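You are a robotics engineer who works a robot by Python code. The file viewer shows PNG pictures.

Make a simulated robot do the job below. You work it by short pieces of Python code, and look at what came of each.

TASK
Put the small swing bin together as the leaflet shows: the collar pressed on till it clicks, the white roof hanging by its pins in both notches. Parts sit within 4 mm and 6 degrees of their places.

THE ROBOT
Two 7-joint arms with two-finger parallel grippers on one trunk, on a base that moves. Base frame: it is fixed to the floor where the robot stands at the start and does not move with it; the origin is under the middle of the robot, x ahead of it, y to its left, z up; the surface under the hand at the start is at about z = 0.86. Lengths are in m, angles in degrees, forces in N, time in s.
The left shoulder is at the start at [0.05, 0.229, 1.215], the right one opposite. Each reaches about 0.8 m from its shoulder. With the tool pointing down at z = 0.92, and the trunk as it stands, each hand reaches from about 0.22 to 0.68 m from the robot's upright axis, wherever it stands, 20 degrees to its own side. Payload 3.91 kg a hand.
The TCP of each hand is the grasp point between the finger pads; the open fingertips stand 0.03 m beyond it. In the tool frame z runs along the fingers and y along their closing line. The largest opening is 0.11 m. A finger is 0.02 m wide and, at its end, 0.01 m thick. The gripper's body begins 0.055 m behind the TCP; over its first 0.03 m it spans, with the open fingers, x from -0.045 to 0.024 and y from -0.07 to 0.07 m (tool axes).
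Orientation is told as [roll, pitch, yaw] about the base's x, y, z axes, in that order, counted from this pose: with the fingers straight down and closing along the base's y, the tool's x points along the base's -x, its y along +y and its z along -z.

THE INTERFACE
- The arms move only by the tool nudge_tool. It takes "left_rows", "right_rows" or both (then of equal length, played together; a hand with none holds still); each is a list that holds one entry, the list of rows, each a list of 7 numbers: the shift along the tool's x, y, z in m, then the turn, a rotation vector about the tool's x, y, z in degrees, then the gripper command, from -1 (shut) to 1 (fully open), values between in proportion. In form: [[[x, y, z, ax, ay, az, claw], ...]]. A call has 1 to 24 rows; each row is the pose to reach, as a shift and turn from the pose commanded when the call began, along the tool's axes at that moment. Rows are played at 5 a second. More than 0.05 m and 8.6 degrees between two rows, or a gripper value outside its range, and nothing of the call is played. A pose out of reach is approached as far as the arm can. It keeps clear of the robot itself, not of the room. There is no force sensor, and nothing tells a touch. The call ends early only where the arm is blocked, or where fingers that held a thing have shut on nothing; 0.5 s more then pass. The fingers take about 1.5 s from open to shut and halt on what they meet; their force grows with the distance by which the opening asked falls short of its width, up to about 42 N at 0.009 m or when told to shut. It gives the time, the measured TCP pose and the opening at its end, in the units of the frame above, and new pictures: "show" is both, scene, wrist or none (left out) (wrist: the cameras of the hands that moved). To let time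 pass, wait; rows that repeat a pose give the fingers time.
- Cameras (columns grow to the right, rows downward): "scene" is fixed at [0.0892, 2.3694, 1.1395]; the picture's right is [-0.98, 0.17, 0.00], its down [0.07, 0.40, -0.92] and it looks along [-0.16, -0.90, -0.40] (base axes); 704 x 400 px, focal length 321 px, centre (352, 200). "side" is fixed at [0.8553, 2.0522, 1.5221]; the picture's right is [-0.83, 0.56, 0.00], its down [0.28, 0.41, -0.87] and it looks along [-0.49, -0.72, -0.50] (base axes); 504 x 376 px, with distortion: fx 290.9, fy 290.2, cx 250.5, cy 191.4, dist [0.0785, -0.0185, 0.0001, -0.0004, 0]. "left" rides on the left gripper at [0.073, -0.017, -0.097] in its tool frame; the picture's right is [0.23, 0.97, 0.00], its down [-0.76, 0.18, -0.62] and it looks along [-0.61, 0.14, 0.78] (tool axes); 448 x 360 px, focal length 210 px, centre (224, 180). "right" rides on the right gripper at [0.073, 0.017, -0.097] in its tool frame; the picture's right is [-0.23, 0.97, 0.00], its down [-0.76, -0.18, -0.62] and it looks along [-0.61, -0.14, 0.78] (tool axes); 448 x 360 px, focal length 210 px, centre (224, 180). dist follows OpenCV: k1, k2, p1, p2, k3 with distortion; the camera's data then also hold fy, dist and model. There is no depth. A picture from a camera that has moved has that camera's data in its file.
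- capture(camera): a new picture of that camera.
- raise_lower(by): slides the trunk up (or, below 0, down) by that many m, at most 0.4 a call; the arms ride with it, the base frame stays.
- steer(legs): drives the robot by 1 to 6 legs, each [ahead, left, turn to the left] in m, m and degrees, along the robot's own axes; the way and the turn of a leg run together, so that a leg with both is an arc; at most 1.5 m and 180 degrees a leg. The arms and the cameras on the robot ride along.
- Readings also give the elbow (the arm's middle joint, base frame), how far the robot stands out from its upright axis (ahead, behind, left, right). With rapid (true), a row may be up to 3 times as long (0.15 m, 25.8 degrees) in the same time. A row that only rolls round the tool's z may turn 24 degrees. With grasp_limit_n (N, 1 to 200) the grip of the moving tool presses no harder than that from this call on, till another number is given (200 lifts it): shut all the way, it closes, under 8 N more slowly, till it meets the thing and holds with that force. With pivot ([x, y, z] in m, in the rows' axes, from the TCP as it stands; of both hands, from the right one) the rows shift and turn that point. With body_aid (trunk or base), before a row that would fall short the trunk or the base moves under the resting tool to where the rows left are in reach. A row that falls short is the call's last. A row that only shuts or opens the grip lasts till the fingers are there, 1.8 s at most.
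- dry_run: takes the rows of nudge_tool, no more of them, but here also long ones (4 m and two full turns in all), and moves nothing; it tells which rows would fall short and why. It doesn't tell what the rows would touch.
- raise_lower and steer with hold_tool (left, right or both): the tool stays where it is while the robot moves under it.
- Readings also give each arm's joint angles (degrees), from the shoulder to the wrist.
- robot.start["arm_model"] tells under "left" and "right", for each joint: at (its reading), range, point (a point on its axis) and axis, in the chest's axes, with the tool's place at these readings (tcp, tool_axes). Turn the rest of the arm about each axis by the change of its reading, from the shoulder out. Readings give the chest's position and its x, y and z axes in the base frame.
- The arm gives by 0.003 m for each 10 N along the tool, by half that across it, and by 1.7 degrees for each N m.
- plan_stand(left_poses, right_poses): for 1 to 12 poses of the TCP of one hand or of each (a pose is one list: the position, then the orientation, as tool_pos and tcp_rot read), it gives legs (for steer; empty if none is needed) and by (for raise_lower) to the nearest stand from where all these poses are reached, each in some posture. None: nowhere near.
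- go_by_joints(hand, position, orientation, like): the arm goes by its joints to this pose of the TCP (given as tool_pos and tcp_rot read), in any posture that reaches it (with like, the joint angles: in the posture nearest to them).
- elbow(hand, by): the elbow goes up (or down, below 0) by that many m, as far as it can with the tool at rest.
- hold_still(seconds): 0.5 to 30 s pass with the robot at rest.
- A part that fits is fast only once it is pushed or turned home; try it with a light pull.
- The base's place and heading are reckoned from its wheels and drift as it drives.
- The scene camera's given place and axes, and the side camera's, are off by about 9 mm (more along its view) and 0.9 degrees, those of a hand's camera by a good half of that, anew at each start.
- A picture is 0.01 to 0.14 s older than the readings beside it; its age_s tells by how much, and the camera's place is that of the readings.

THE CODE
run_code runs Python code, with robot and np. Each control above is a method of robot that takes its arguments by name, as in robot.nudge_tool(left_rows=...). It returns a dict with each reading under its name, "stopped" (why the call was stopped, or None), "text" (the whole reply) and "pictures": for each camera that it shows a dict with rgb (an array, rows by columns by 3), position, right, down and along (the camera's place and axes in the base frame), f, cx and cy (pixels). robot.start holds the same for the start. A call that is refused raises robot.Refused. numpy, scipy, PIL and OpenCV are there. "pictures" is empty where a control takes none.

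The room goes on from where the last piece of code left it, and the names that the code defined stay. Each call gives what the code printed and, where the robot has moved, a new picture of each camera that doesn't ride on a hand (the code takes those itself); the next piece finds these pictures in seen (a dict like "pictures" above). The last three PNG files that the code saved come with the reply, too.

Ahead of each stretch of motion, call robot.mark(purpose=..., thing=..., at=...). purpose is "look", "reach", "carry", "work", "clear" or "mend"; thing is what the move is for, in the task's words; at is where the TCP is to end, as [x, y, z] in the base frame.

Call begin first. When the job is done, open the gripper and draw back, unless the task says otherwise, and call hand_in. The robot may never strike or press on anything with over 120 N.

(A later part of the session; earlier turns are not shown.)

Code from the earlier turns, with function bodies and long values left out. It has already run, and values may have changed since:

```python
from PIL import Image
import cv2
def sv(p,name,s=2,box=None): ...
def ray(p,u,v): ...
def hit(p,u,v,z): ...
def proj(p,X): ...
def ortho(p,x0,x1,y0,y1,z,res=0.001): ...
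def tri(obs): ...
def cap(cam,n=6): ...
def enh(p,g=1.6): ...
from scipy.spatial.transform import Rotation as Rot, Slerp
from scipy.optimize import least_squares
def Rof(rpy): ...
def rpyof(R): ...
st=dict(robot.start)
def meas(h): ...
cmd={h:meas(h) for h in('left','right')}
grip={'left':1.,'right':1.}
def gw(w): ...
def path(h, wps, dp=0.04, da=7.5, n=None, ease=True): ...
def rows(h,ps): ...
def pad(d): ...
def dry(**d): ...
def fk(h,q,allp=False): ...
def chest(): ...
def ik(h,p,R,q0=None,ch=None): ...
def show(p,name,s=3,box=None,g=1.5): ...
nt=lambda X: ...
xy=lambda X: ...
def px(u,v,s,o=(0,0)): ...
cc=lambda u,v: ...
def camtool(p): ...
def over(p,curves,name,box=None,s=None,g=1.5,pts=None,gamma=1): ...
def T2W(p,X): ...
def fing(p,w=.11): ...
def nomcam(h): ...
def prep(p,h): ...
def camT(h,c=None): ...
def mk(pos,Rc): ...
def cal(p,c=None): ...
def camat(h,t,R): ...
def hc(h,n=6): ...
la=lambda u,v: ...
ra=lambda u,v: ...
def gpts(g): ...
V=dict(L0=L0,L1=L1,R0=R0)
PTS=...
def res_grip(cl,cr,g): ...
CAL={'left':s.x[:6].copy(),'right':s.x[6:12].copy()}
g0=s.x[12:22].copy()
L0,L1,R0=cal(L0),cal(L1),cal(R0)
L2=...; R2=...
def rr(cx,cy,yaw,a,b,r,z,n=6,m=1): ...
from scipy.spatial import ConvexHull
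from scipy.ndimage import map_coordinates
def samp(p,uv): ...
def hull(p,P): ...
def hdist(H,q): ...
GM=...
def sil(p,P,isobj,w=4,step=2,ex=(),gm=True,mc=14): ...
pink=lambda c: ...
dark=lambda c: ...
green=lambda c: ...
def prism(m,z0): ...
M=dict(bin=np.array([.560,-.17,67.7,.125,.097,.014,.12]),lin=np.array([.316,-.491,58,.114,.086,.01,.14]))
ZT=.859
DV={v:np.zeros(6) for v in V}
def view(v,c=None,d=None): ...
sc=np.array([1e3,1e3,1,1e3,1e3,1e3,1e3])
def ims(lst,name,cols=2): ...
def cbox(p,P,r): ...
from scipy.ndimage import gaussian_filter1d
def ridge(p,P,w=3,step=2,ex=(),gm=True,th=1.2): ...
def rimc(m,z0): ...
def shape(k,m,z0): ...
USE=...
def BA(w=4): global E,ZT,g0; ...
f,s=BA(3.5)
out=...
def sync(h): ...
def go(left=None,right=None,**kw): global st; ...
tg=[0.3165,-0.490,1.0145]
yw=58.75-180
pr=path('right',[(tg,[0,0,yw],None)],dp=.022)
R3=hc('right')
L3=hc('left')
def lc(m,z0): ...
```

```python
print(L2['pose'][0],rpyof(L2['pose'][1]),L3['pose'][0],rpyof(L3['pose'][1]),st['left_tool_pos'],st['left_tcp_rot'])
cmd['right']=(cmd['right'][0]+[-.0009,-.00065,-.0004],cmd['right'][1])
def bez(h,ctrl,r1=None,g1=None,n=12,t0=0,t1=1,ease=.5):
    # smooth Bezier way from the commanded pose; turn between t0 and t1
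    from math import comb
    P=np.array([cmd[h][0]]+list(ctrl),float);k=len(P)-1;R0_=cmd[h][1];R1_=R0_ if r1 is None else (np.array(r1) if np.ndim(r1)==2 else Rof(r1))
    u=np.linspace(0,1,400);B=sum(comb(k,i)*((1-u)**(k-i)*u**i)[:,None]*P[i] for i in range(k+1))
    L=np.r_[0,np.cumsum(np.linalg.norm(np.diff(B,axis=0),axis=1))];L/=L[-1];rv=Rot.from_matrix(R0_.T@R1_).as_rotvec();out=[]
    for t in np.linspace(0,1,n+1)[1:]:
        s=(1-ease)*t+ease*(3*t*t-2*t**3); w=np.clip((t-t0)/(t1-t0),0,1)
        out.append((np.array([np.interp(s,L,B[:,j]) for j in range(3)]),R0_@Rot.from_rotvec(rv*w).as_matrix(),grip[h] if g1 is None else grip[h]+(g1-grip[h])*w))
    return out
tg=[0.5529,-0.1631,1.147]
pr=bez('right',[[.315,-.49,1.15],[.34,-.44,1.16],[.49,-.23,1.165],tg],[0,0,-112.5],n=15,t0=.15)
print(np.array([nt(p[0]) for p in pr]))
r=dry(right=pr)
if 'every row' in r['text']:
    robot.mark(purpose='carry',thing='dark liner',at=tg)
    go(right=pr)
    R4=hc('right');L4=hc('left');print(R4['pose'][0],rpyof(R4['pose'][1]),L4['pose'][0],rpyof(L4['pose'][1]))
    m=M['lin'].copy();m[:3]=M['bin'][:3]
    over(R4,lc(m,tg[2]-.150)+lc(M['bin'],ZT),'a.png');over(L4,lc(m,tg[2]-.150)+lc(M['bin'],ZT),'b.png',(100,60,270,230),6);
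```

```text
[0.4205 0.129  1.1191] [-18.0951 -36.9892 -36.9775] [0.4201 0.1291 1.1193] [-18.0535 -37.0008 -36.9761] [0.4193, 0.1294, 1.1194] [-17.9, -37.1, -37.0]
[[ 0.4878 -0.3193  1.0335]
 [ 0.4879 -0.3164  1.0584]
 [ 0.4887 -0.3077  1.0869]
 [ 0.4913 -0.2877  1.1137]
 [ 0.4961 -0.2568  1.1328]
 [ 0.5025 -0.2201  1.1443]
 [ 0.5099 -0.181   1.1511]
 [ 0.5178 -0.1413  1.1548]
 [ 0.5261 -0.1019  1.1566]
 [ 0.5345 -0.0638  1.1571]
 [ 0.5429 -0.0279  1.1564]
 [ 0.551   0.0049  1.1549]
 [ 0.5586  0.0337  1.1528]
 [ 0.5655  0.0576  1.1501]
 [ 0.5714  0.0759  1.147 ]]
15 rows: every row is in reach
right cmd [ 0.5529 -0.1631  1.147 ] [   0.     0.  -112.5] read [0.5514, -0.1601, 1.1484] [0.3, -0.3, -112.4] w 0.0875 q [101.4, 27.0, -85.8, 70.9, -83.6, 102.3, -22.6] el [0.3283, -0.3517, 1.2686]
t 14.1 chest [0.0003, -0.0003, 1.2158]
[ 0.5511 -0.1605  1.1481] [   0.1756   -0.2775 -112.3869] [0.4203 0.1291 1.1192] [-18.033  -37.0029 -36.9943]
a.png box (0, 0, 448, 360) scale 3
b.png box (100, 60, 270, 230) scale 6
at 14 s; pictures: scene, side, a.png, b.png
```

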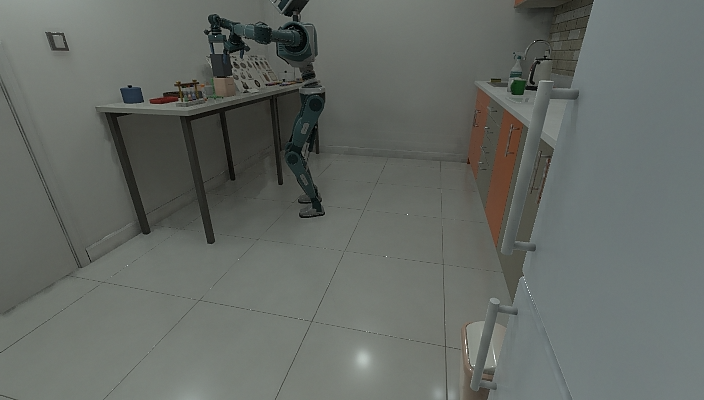

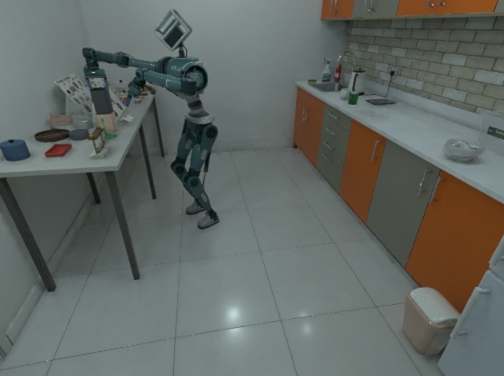

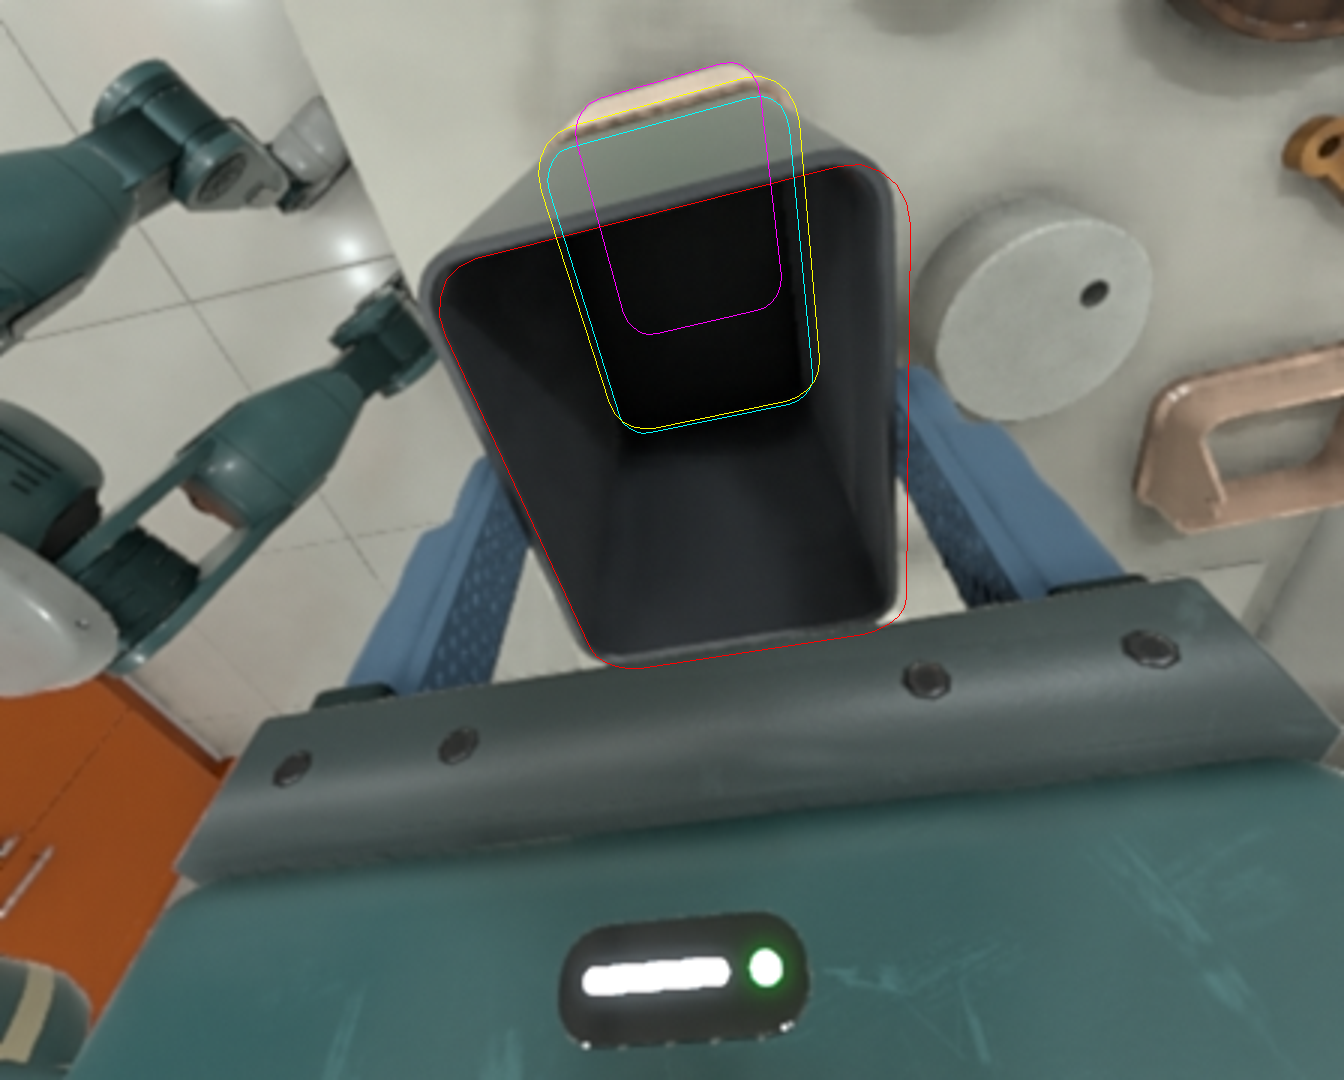

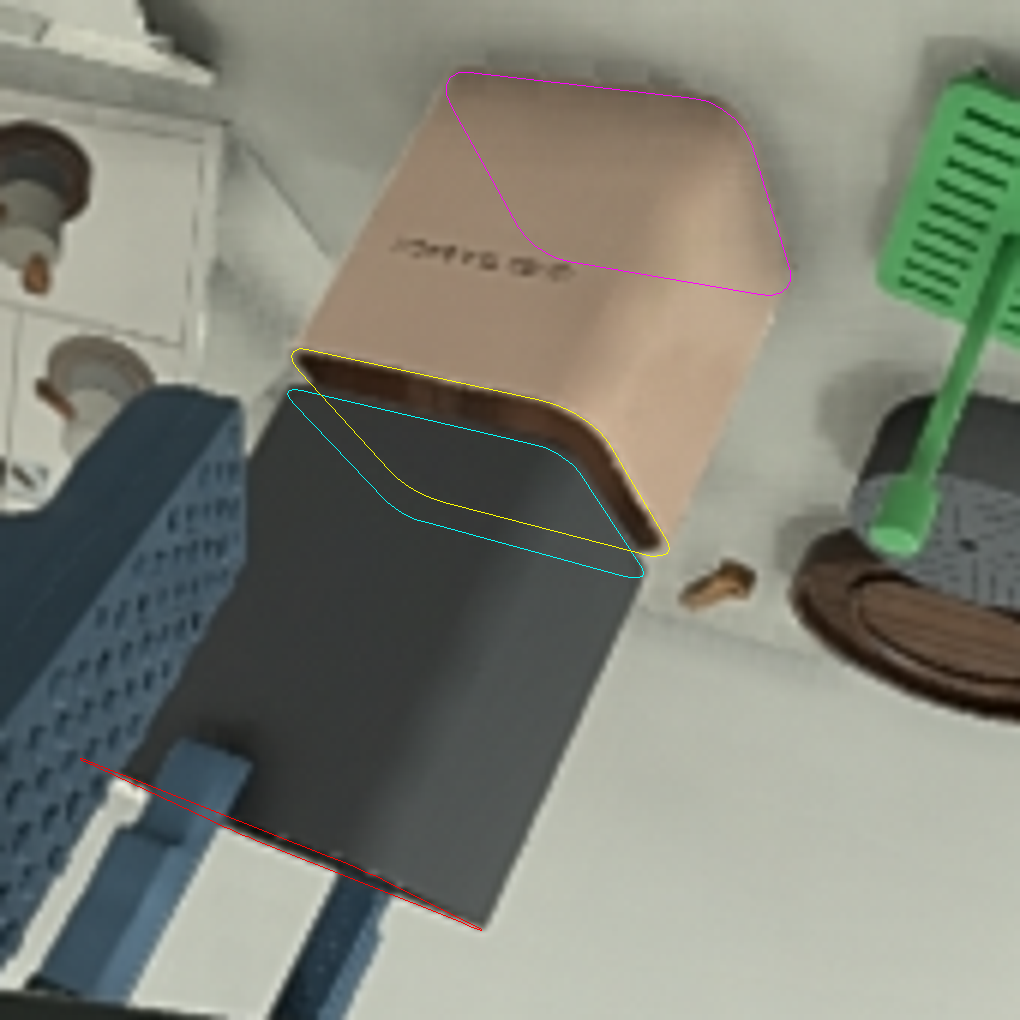

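```python
def body(m,pose6,ztop=True):
    P=np.r_[rr(0,0,0,*m[3:6],0),rr(0,0,0,*m[3:6],-m[6])]
    return Rot.from_euler('xyz',pose6[3:],degrees=True).apply(P)+pose6[:3]
ml=M['lin'].copy(); ml[3:5]=[.1152,.0875]
t,R=R4['pose']
x0=np.r_[t+R@[0,0,.013],rpyof(R)]
eR=sil(R4,body(ml,x0),dark,w=5,ex=[(135,0,300,100),(150,140,185,190),(285,110,320,170)]); eL=sil(L4,body(ml,x0),dark,w=4,ex=[(146,115,212,160),(110,180,170,215)])
def f(x):
    return np.r_[hdist(hull(R4,body(ml,x)),eR)/2,hdist(hull(L4,body(ml,x)),eL),(x[3:]-x0[3:])/[.15,.5,.15],(x[2]-x0[2])/.0005]
s=least_squares(f,x0,x_scale='jac',loss='soft_l1');P=body(ml,s.x)
print(x0,s.x,'bottom-bin (n,t,z) mm',nt(P[25:49].mean(0)-np.r_[M['bin'][:2],ZT+M['bin'][6]])*1e3,'top in tool',R.T@(s.x[:3]-t))
over(R4,[P[:25],P[25:]]+lc(M['bin'],ZT),'a.png',(165,10,295,80),10);over(R4,[],'c.png',(165,10,295,80),10);over(L4,[P[:25],P[25:]]+lc(M['bin'],ZT),'b.png',(130,105,225,180),12,pts=eL,gamma=.7);
```

```text
[   0.5511   -0.1605    1.1351    0.1756   -0.2775 -112.3869] [   0.5511   -0.1604    1.1335    0.1833   -0.2214 -112.4194] bottom-bin (n,t,z) mm [-2.3133  1.2884 11.9907] top in tool [ 0.0002 -0.0001  0.0146]
a.png box (165, 10, 295, 80) scale 10
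c.png box (165, 10, 295, 80) scale 10
b.png box (130, 105, 225, 180) scale 12
at 14 s; pictures: a.png, c.png, b.png
```

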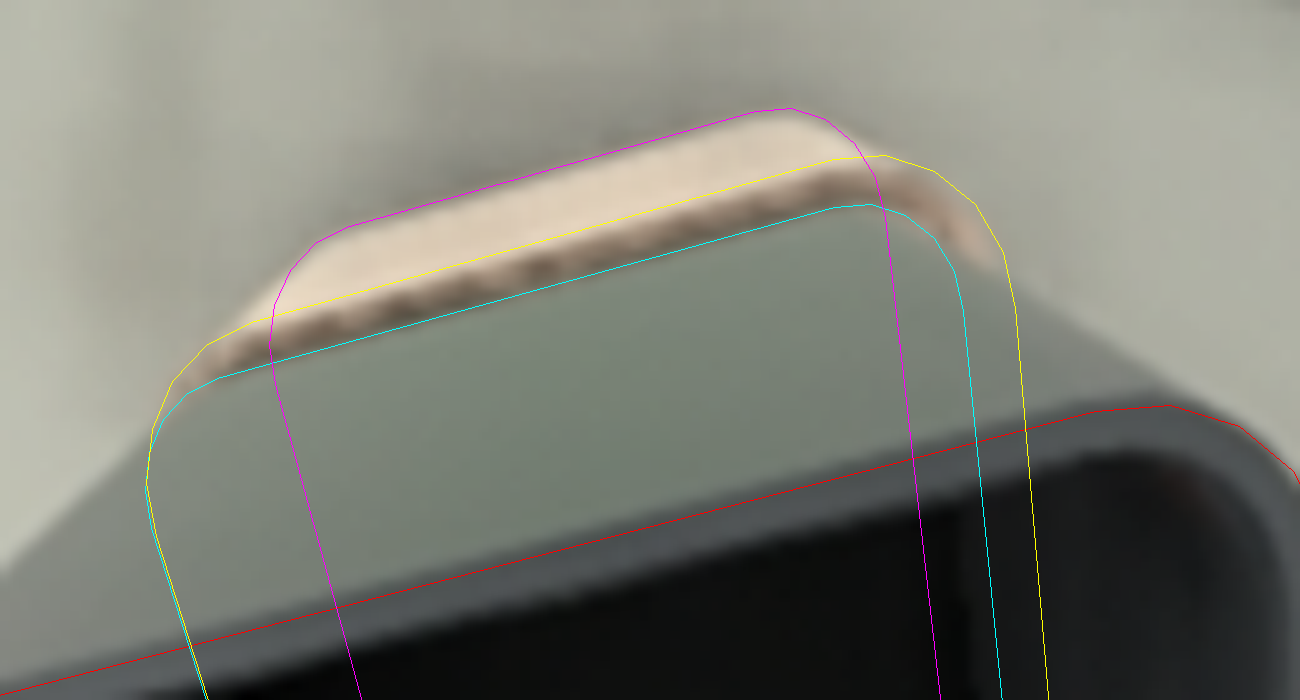

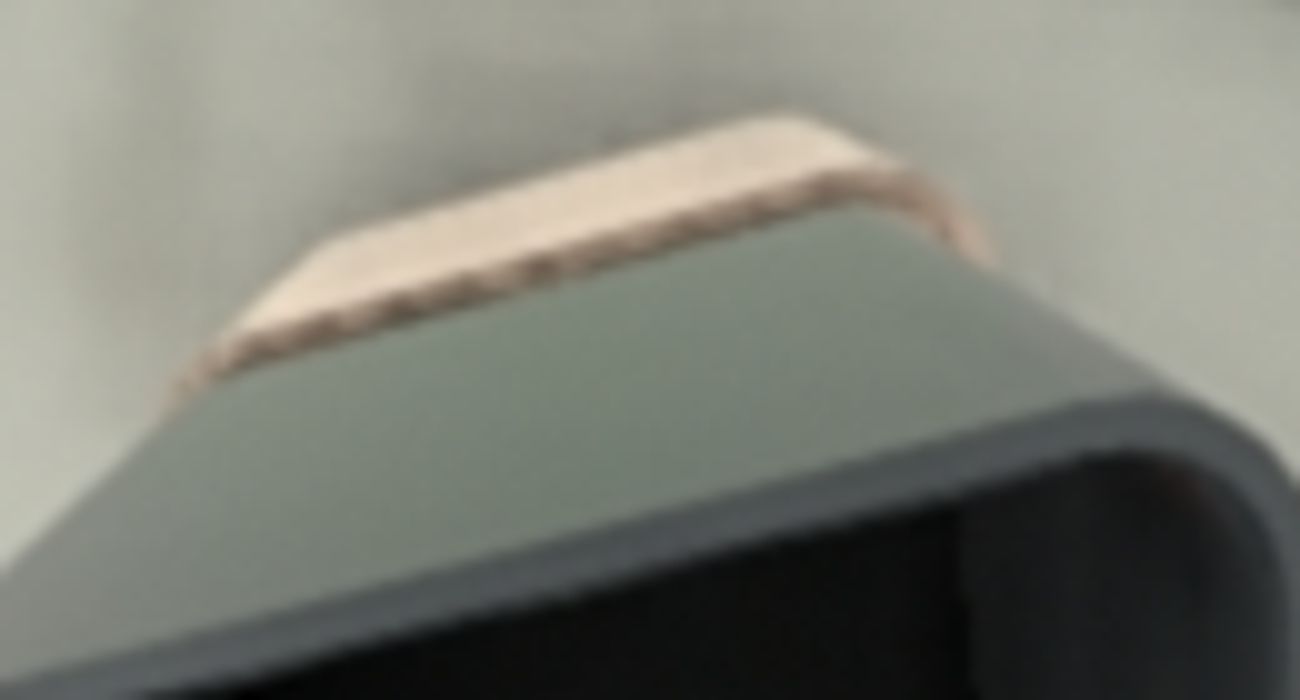

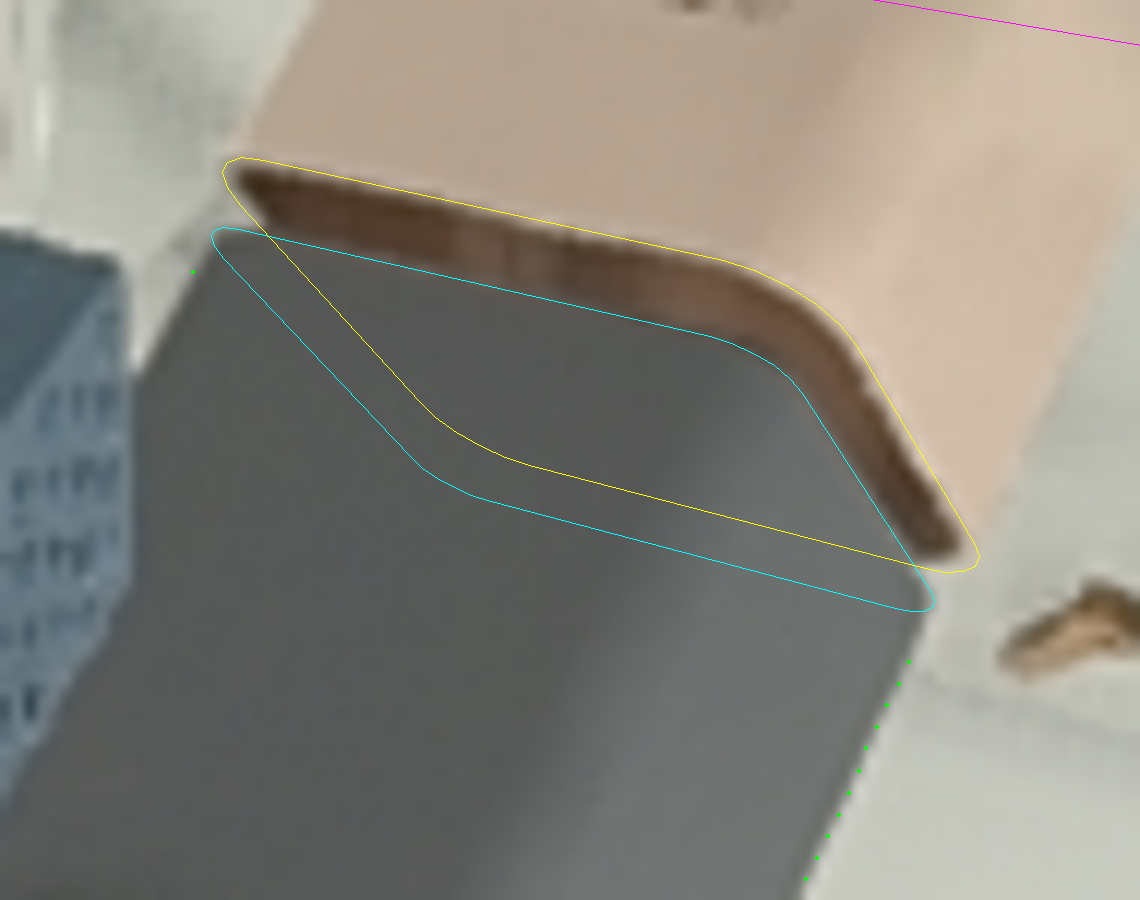

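```python
cmd['right']=(np.array([.5512,-.1603,1.1482]),Rof([.2,-.25,-112.4]))
robot.mark(purpose='carry',thing='dark liner',at=[0.5529,-0.1633,1.018])
go(right=path('right',[([.5529,-.1633,1.1395],[0,0,-112.5],None)],n=2))
R5=hc('right');L5=hc('left');print(R5['pose'][0],rpyof(R5['pose'][1]))
t,R=R5['pose'];P=body(ml,np.r_[t+R@[0.0002,0,.0146],rpyof(R)])
print('bottom-bin (n,t,z) mm',nt(P[25:49].mean(0)-np.r_[M['bin'][:2],ZT+M['bin'][6]])*1e3)
over(R5,[P[:25],P[25:]]+lc(M['bin'],ZT),'a.png',(165,10,295,80),8);over(L5,[P[:25],P[25:]]+lc(M['bin'],ZT),'b.png',(130,105,225,180),10,gamma=.7);
```

```text
right cmd [ 0.5529 -0.1633  1.1395] [   0.     0.  -112.5] read [0.5521, -0.1628, 1.1398] [0.2, 0.3, -112.4] w 0.0875 q [100.4, 27.8, -85.9, 71.4, -84.1, 101.1, -23.1] el [0.3283, -0.3591, 1.2684]
t 14.9 chest [0.0003, -0.0003, 1.2158]
[ 0.5529 -0.1625  1.1382] [   0.0783    0.3498 -112.4059]
bottom-bin (n,t,z) mm [-0.0694  1.6997  2.092 ]
a.png box (165, 10, 295, 80) scale 8
b.png box (130, 105, 225, 180) scale 10
at 15 s; pictures: scene, side, a.png, b.png
```

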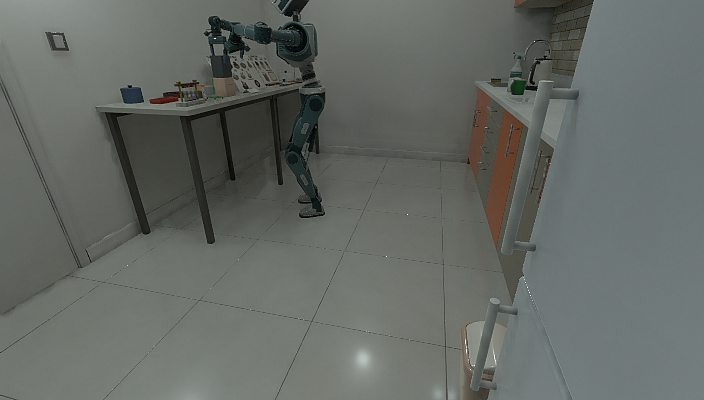

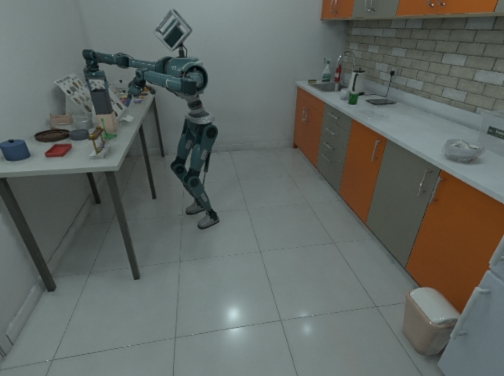

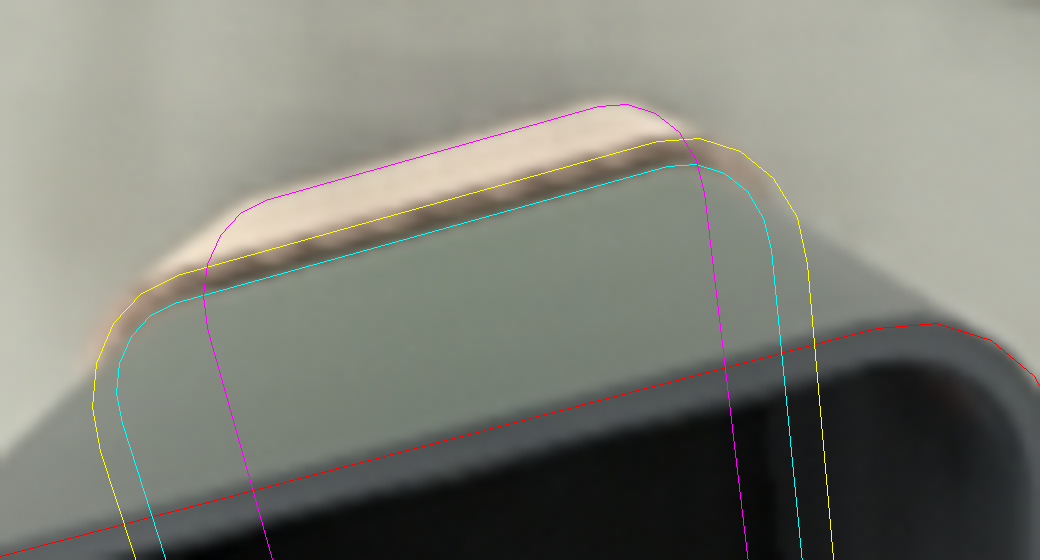

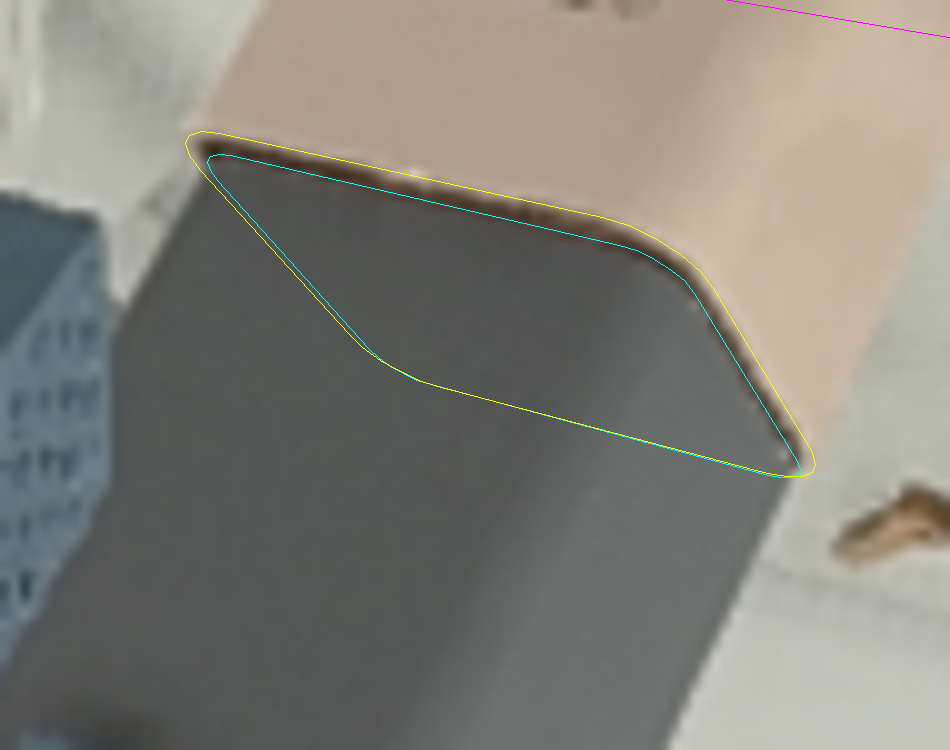

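```python
p=cmd['right'][0]+xy([-.0002,-.0012,0])
go(right=[(np.r_[p[:2],z],cmd['right'][1],-1.) for z in(1.139,1.135,1.129,1.120)])
R6=hc('right',3);print(R6['pose'][0],rpyof(R6['pose'][1]))
def shift(a,b,box):
    A=np.asarray(a['rgb'],np.float32).mean(2);B=np.asarray(b['rgb'],np.float32).mean(2)
    r=cv2.matchTemplate(B[box[1]-10:box[3]+10,box[0]-10:box[2]+10],A[box[1]:box[3],box[0]:box[2]],cv2.TM_CCOEFF_NORMED); k=np.unravel_index(r.argmax(),r.shape); return k[1]-10,k[0]-10,float(r.max())
sh=shift(R5,R6,(145,60,290,110));print(sh)
if abs(sh[0])<=1 and abs(sh[1])<=1 and R6['pose'][0][2]<1.1225:
    go(right=bez('right',[np.r_[p[:2],1.019]],n=9))
R6=hc('right');L6=hc('left');print(R6['pose'][0],rpyof(R6['pose'][1]),shift(R5,R6,(145,60,290,110)))
t,R=R6['pose'];P=body(ml,np.r_[t+R@[0.0002,0,.0146],rpyof(R)])
over(R6,[P[:25]]+lc(M['bin'],ZT),'a.png');over(L6,[P[:25]]+lc(M['bin'],ZT),'b.png',(120,60,250,190),8,gamma=.7);
```

```text
right cmd [ 0.5522 -0.1643  1.12  ] [   0.     0.  -112.5] read [0.5517, -0.1648, 1.1219] [0.1, 0.4, -112.5] w 0.0875 q [98.6, 28.8, -86.3, 73.1, -84.8, 99.3, -22.6] el [0.3276, -0.3616, 1.2616]
t 16.1 chest [0.0004, -0.0003, 1.2158]
[ 0.5522 -0.1642  1.1201] [  -0.0323    0.3879 -112.4065]
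(np.int64(0), np.int64(0), 0.999600350856781)
right cmd [ 0.5522 -0.1643  1.019 ] [   0.     0.  -112.5] read [0.5527, -0.1641, 1.0181] [0.1, 0.3, -112.4] w 0.0875 q [89.1, 29.9, -89.8, 75.7, -90.6, 89.3, -21.8] el [0.3314, -0.366, 1.2068]
t 18.4 chest [0.0001, -0.0002, 1.2158]
[ 0.5519 -0.164   1.0182] [  -0.1317    0.3354 -112.3717] (np.int64(-2), np.int64(1), 0.948641836643219)
a.png box (0, 0, 448, 360) scale 3
b.png box (120, 60, 250, 190) scale 8
at 18 s; pictures: scene, side, a.png, b.png
```

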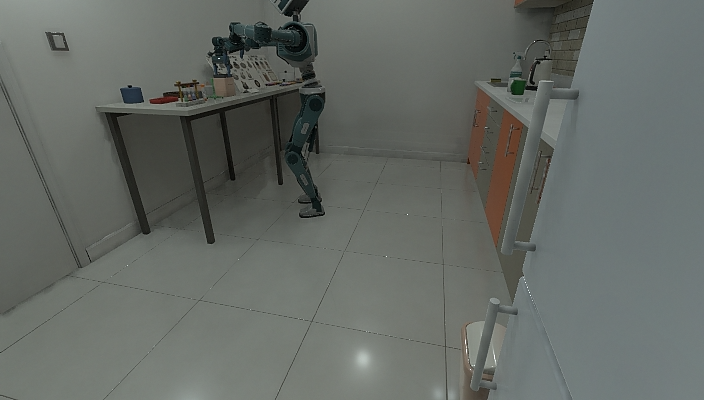

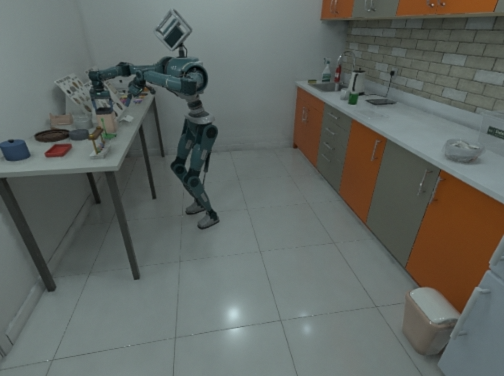

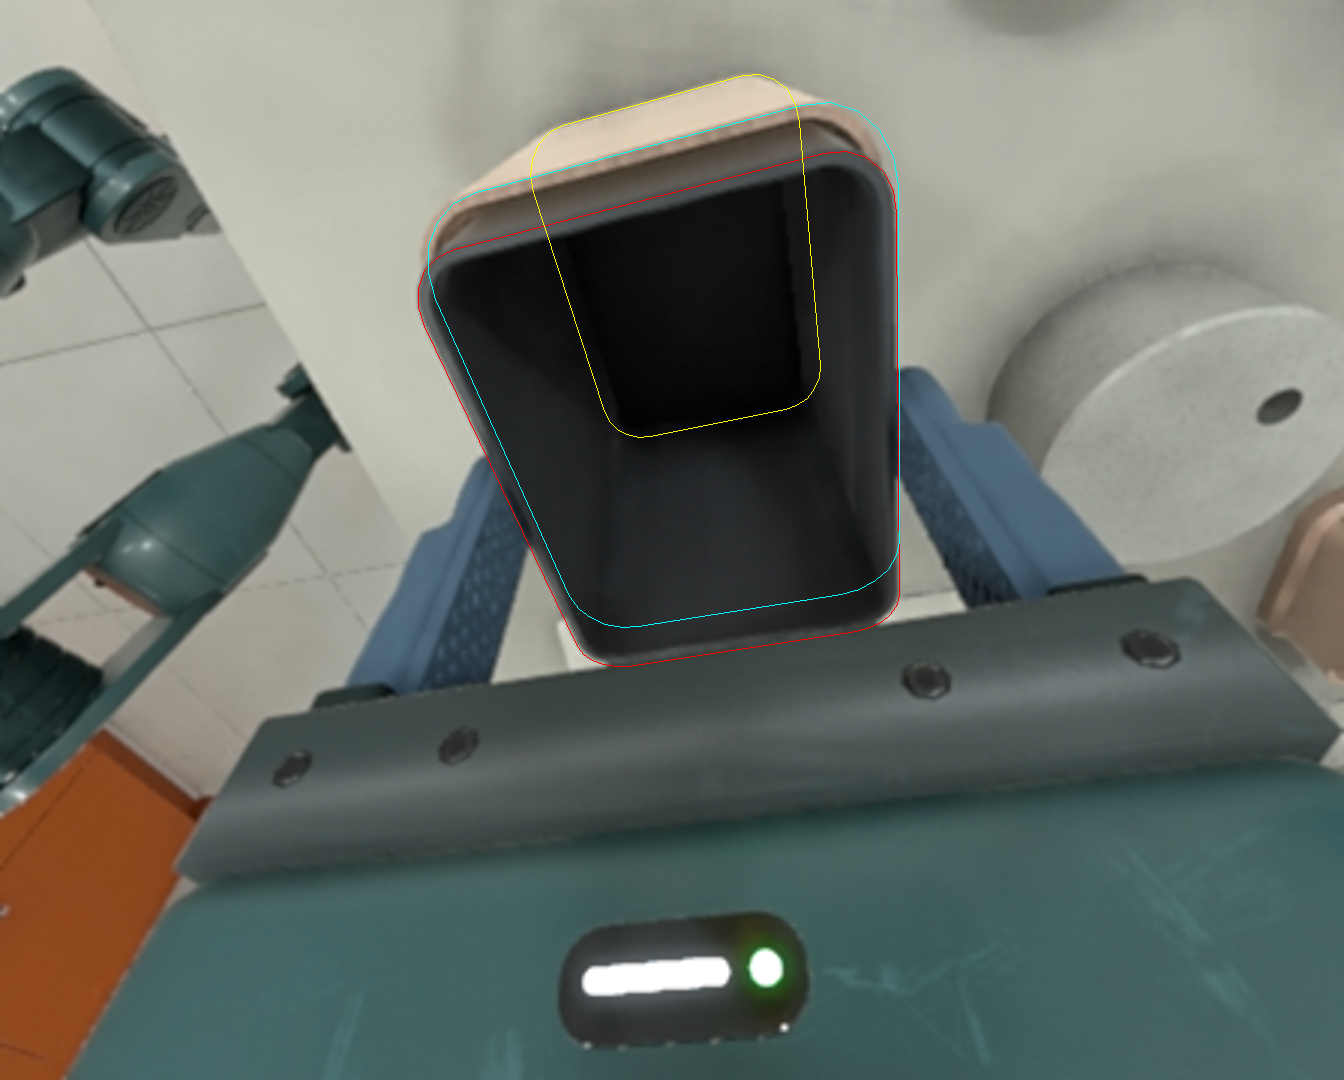

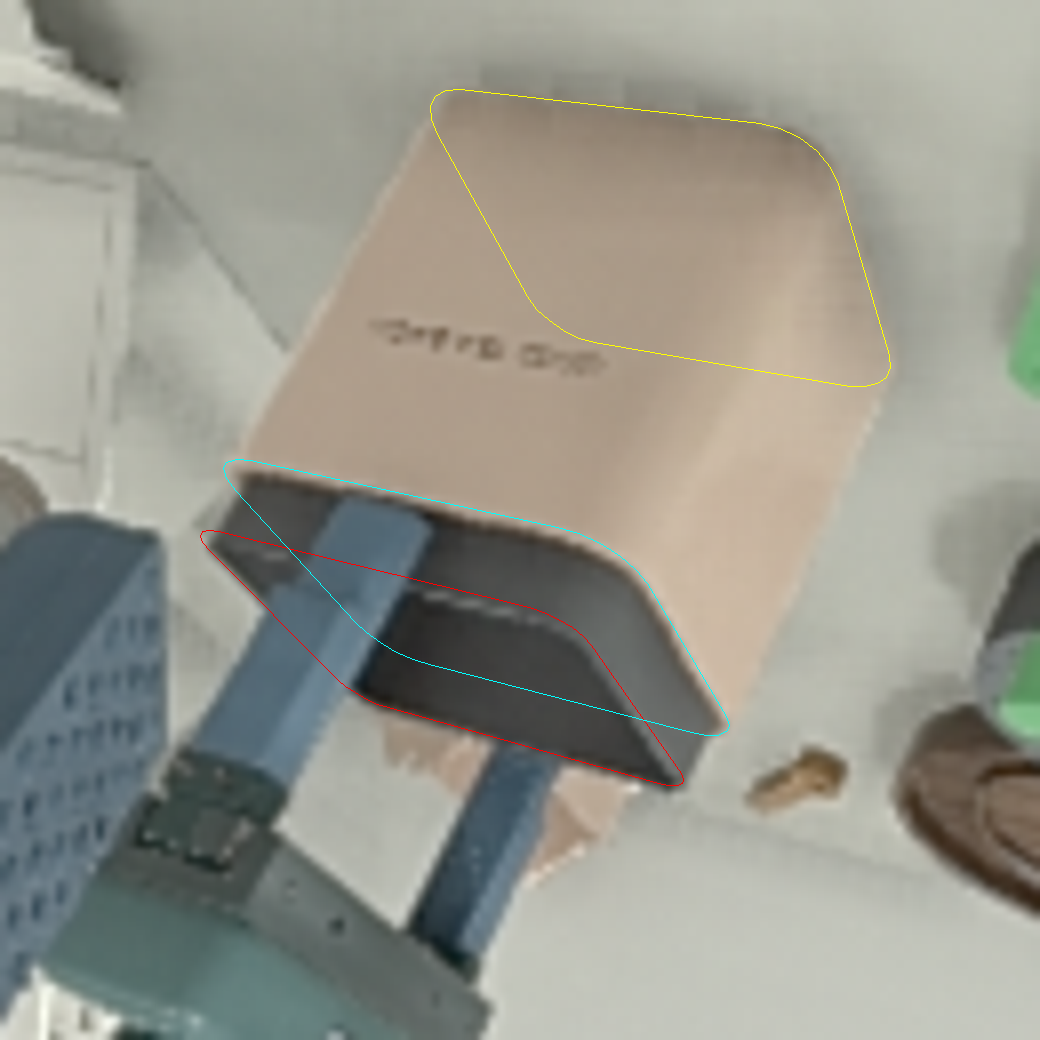

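```python
W=[view(v) for v in('L0','L1','L2')]
def plate(x): return np.r_[rr(x[0],x[1],x[2],x[3],x[4],x[5],x[6]),rr(x[0],x[1],x[2],x[3],x[4],x[5],x[6]-.003)]
def circ(c,r,z,n=25): a=np.linspace(0,2*np.pi,n); return np.c_[c[0]+r*np.cos(a),c[1]+r*np.sin(a),np.full(n,z)]
def knob(x): return np.r_[circ(x[:2],x[7],x[8]),circ(x[:2],x[7],x[9])]
G=np.array([.5978,-.0144,-43.8,.103,.075,.008,.876,.007,.986,.972])
for w in(4,3,2.5):
    ep=[sil(p,plate(G),green,w=w) for p in W]; ek=[sil(p,knob(G),green,w=2.5,step=1) for p in W]
    s=least_squares(lambda x:np.concatenate([hdist(hull(p,plate(x)),e) for p,e in zip(W,ep)]+[hdist(hull(p,knob(x)),e) for p,e in zip(W,ek)]),G,x_scale='jac',loss='soft_l1',f_scale=.4);G=s.x
print(G,s.fun.std())
ims([over(p,[plate(G)[:25],knob(G)[:25],knob(G)[25:]],'/tmp/t.jpg',cbox(p,np.r_[plate(G),knob(G)],55),6,pts=np.r_[a,b]) for p,a,b in zip(W,ep,ek)],'a.png')
```

```text
[  0.5991  -0.0144 -44.5296   0.1027   0.0748   0.0082   0.8754   0.0076
   0.987    0.9697] 0.33223517464729463
/tmp/t.jpg box (138, 119, 248, 229) scale 6
/tmp/t.jpg box (286, -28, 396, 82) scale 6
/tmp/t.jpg box (205, 68, 315, 178) scale 6
at 18 s; pictures: a.png
```

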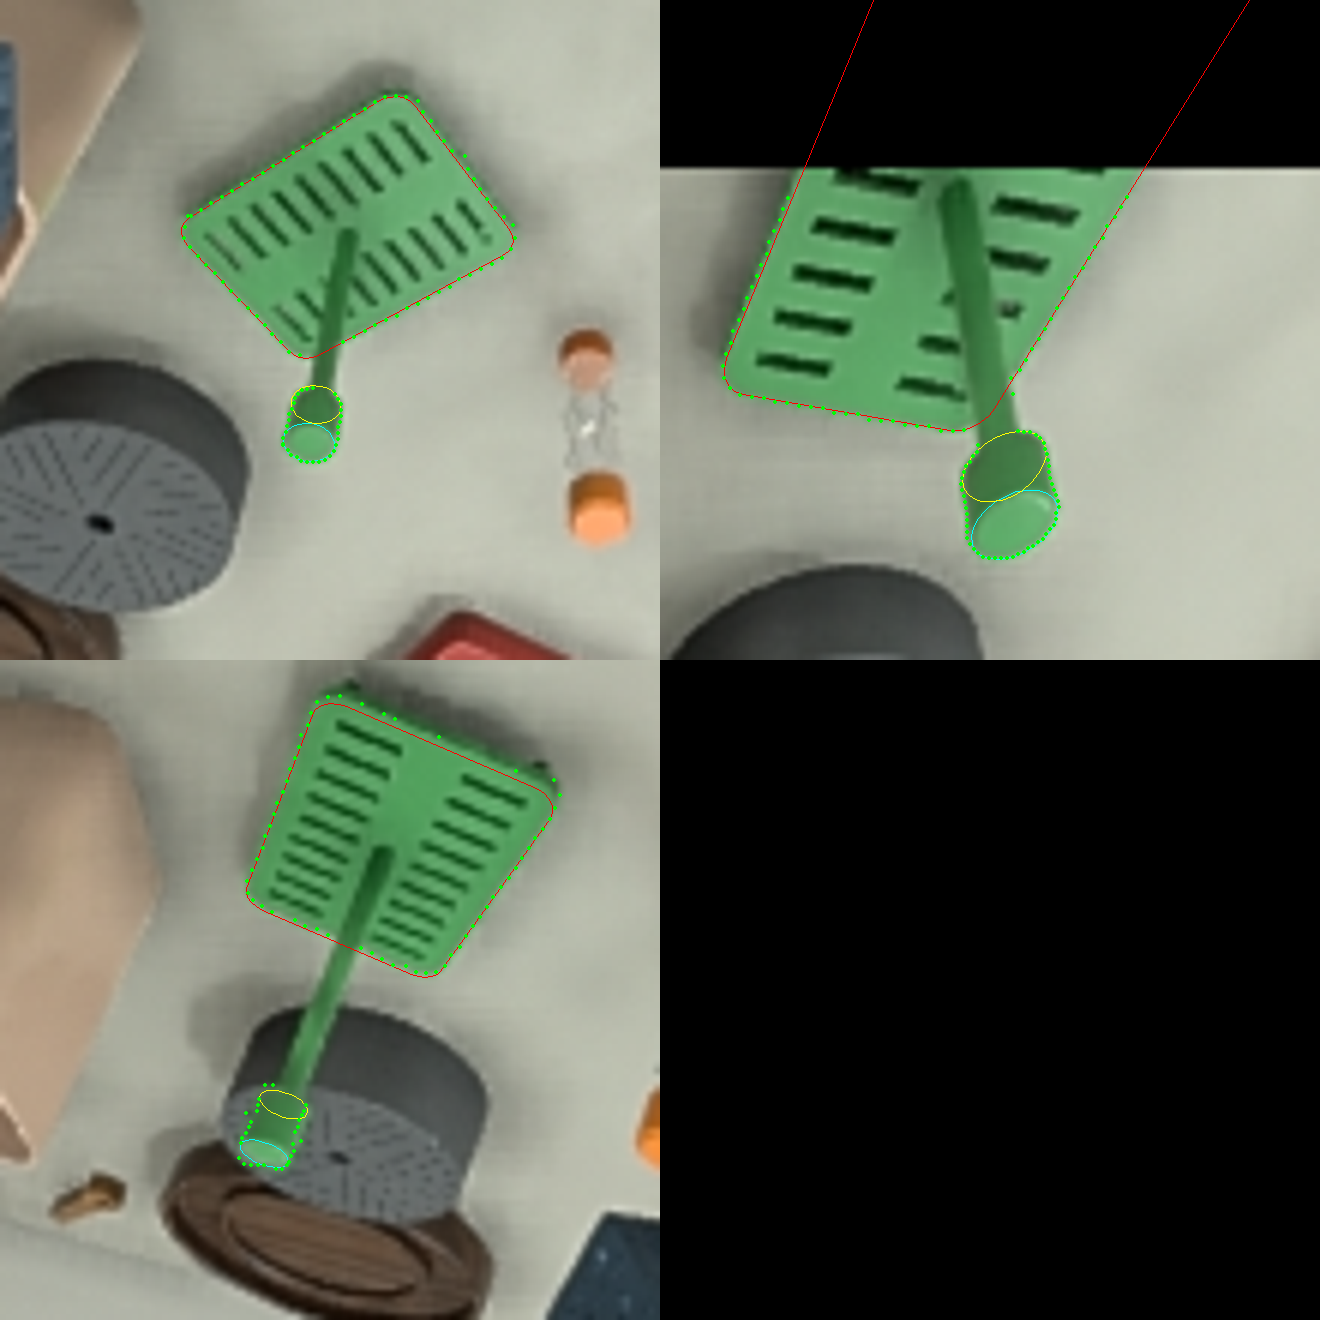

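```python
p,R=cmd['right']
robot.mark(purpose='clear',thing='dark liner',at=[float(p[0]),float(p[1]),1.05])
go(right=[(p,R,gw(.102)),(p+[0,0,.012],R,gw(.102)),(p+[0,0,.031],R,gw(.102))])
R7=hc('right');L7=hc('left')
tg=[.5991,-.0144,.996]
pr=bez('right',[[.565,-.125,1.075],[.5991,-.0144,1.09],[.5991,-.0144,1.05],tg],[0,0,-134.5],gw(.045),n=11,t1=.75)
print(np.array([nt(p[0]) for p in pr]))
r=dry(right=pr)
if 'every row' in r['text']:
    robot.mark(purpose='reach',thing='green grate',at=tg)
    go(right=pr)
    R8=hc('right');L8=hc('left');print(R8['pose'][0],rpyof(R8['pose'][1]))
    over(R8,[plate(G)[:25],knob(G)[:25],knob(G)[25:]],'a.png');over(L8,[plate(G)[:25],knob(G)[:25]]+lc(M['bin'],ZT),'b.png',(120,50,330,220),6);
```

```text
right cmd [ 0.5522 -0.1643  1.05  ] [   0.     0.  -112.5] read [0.5504, -0.1641, 1.0501] [0.1, 0.3, -112.4] w 0.1021 q [91.8, 29.9, -88.5, 75.9, -88.9, 92.5, -21.6] el [0.3285, -0.3641, 1.2216]
t 19.6 chest [0.0002, -0.0002, 1.2158]
[[0.5702 0.0852 1.0555]
 [0.5684 0.1005 1.0612]
 [0.5663 0.1195 1.0663]
 [0.5638 0.1412 1.0699]
 [0.561  0.1646 1.0713]
 [0.5582 0.1883 1.0688]
 [0.5556 0.2099 1.06  ]
 [0.5539 0.2241 1.0434]
 [0.5533 0.2293 1.0245]
 [0.5532 0.2304 1.0081]
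 [0.5532 0.2305 0.996 ]]
11 rows: every row is in reach
right cmd [ 0.5991 -0.0144  0.996 ] [   0.     0.  -134.5] read [0.5983, -0.012, 0.9979] [0.3, 0.1, -134.3] w 0.0447 q [87.3, -2.8, -90.8, 38.1, -91.3, 87.4, -4.8] el [0.3592, -0.1952, 1.2026]
t 22.3 chest [0.0002, -0.0003, 1.2158]
[ 0.5993 -0.0128  0.9961] [   0.1201    0.163  -134.2225]
a.png box (0, 0, 448, 360) scale 3
b.png box (120, 50, 330, 220) scale 6
at 22 s; pictures: scene, side, a.png, b.png
```

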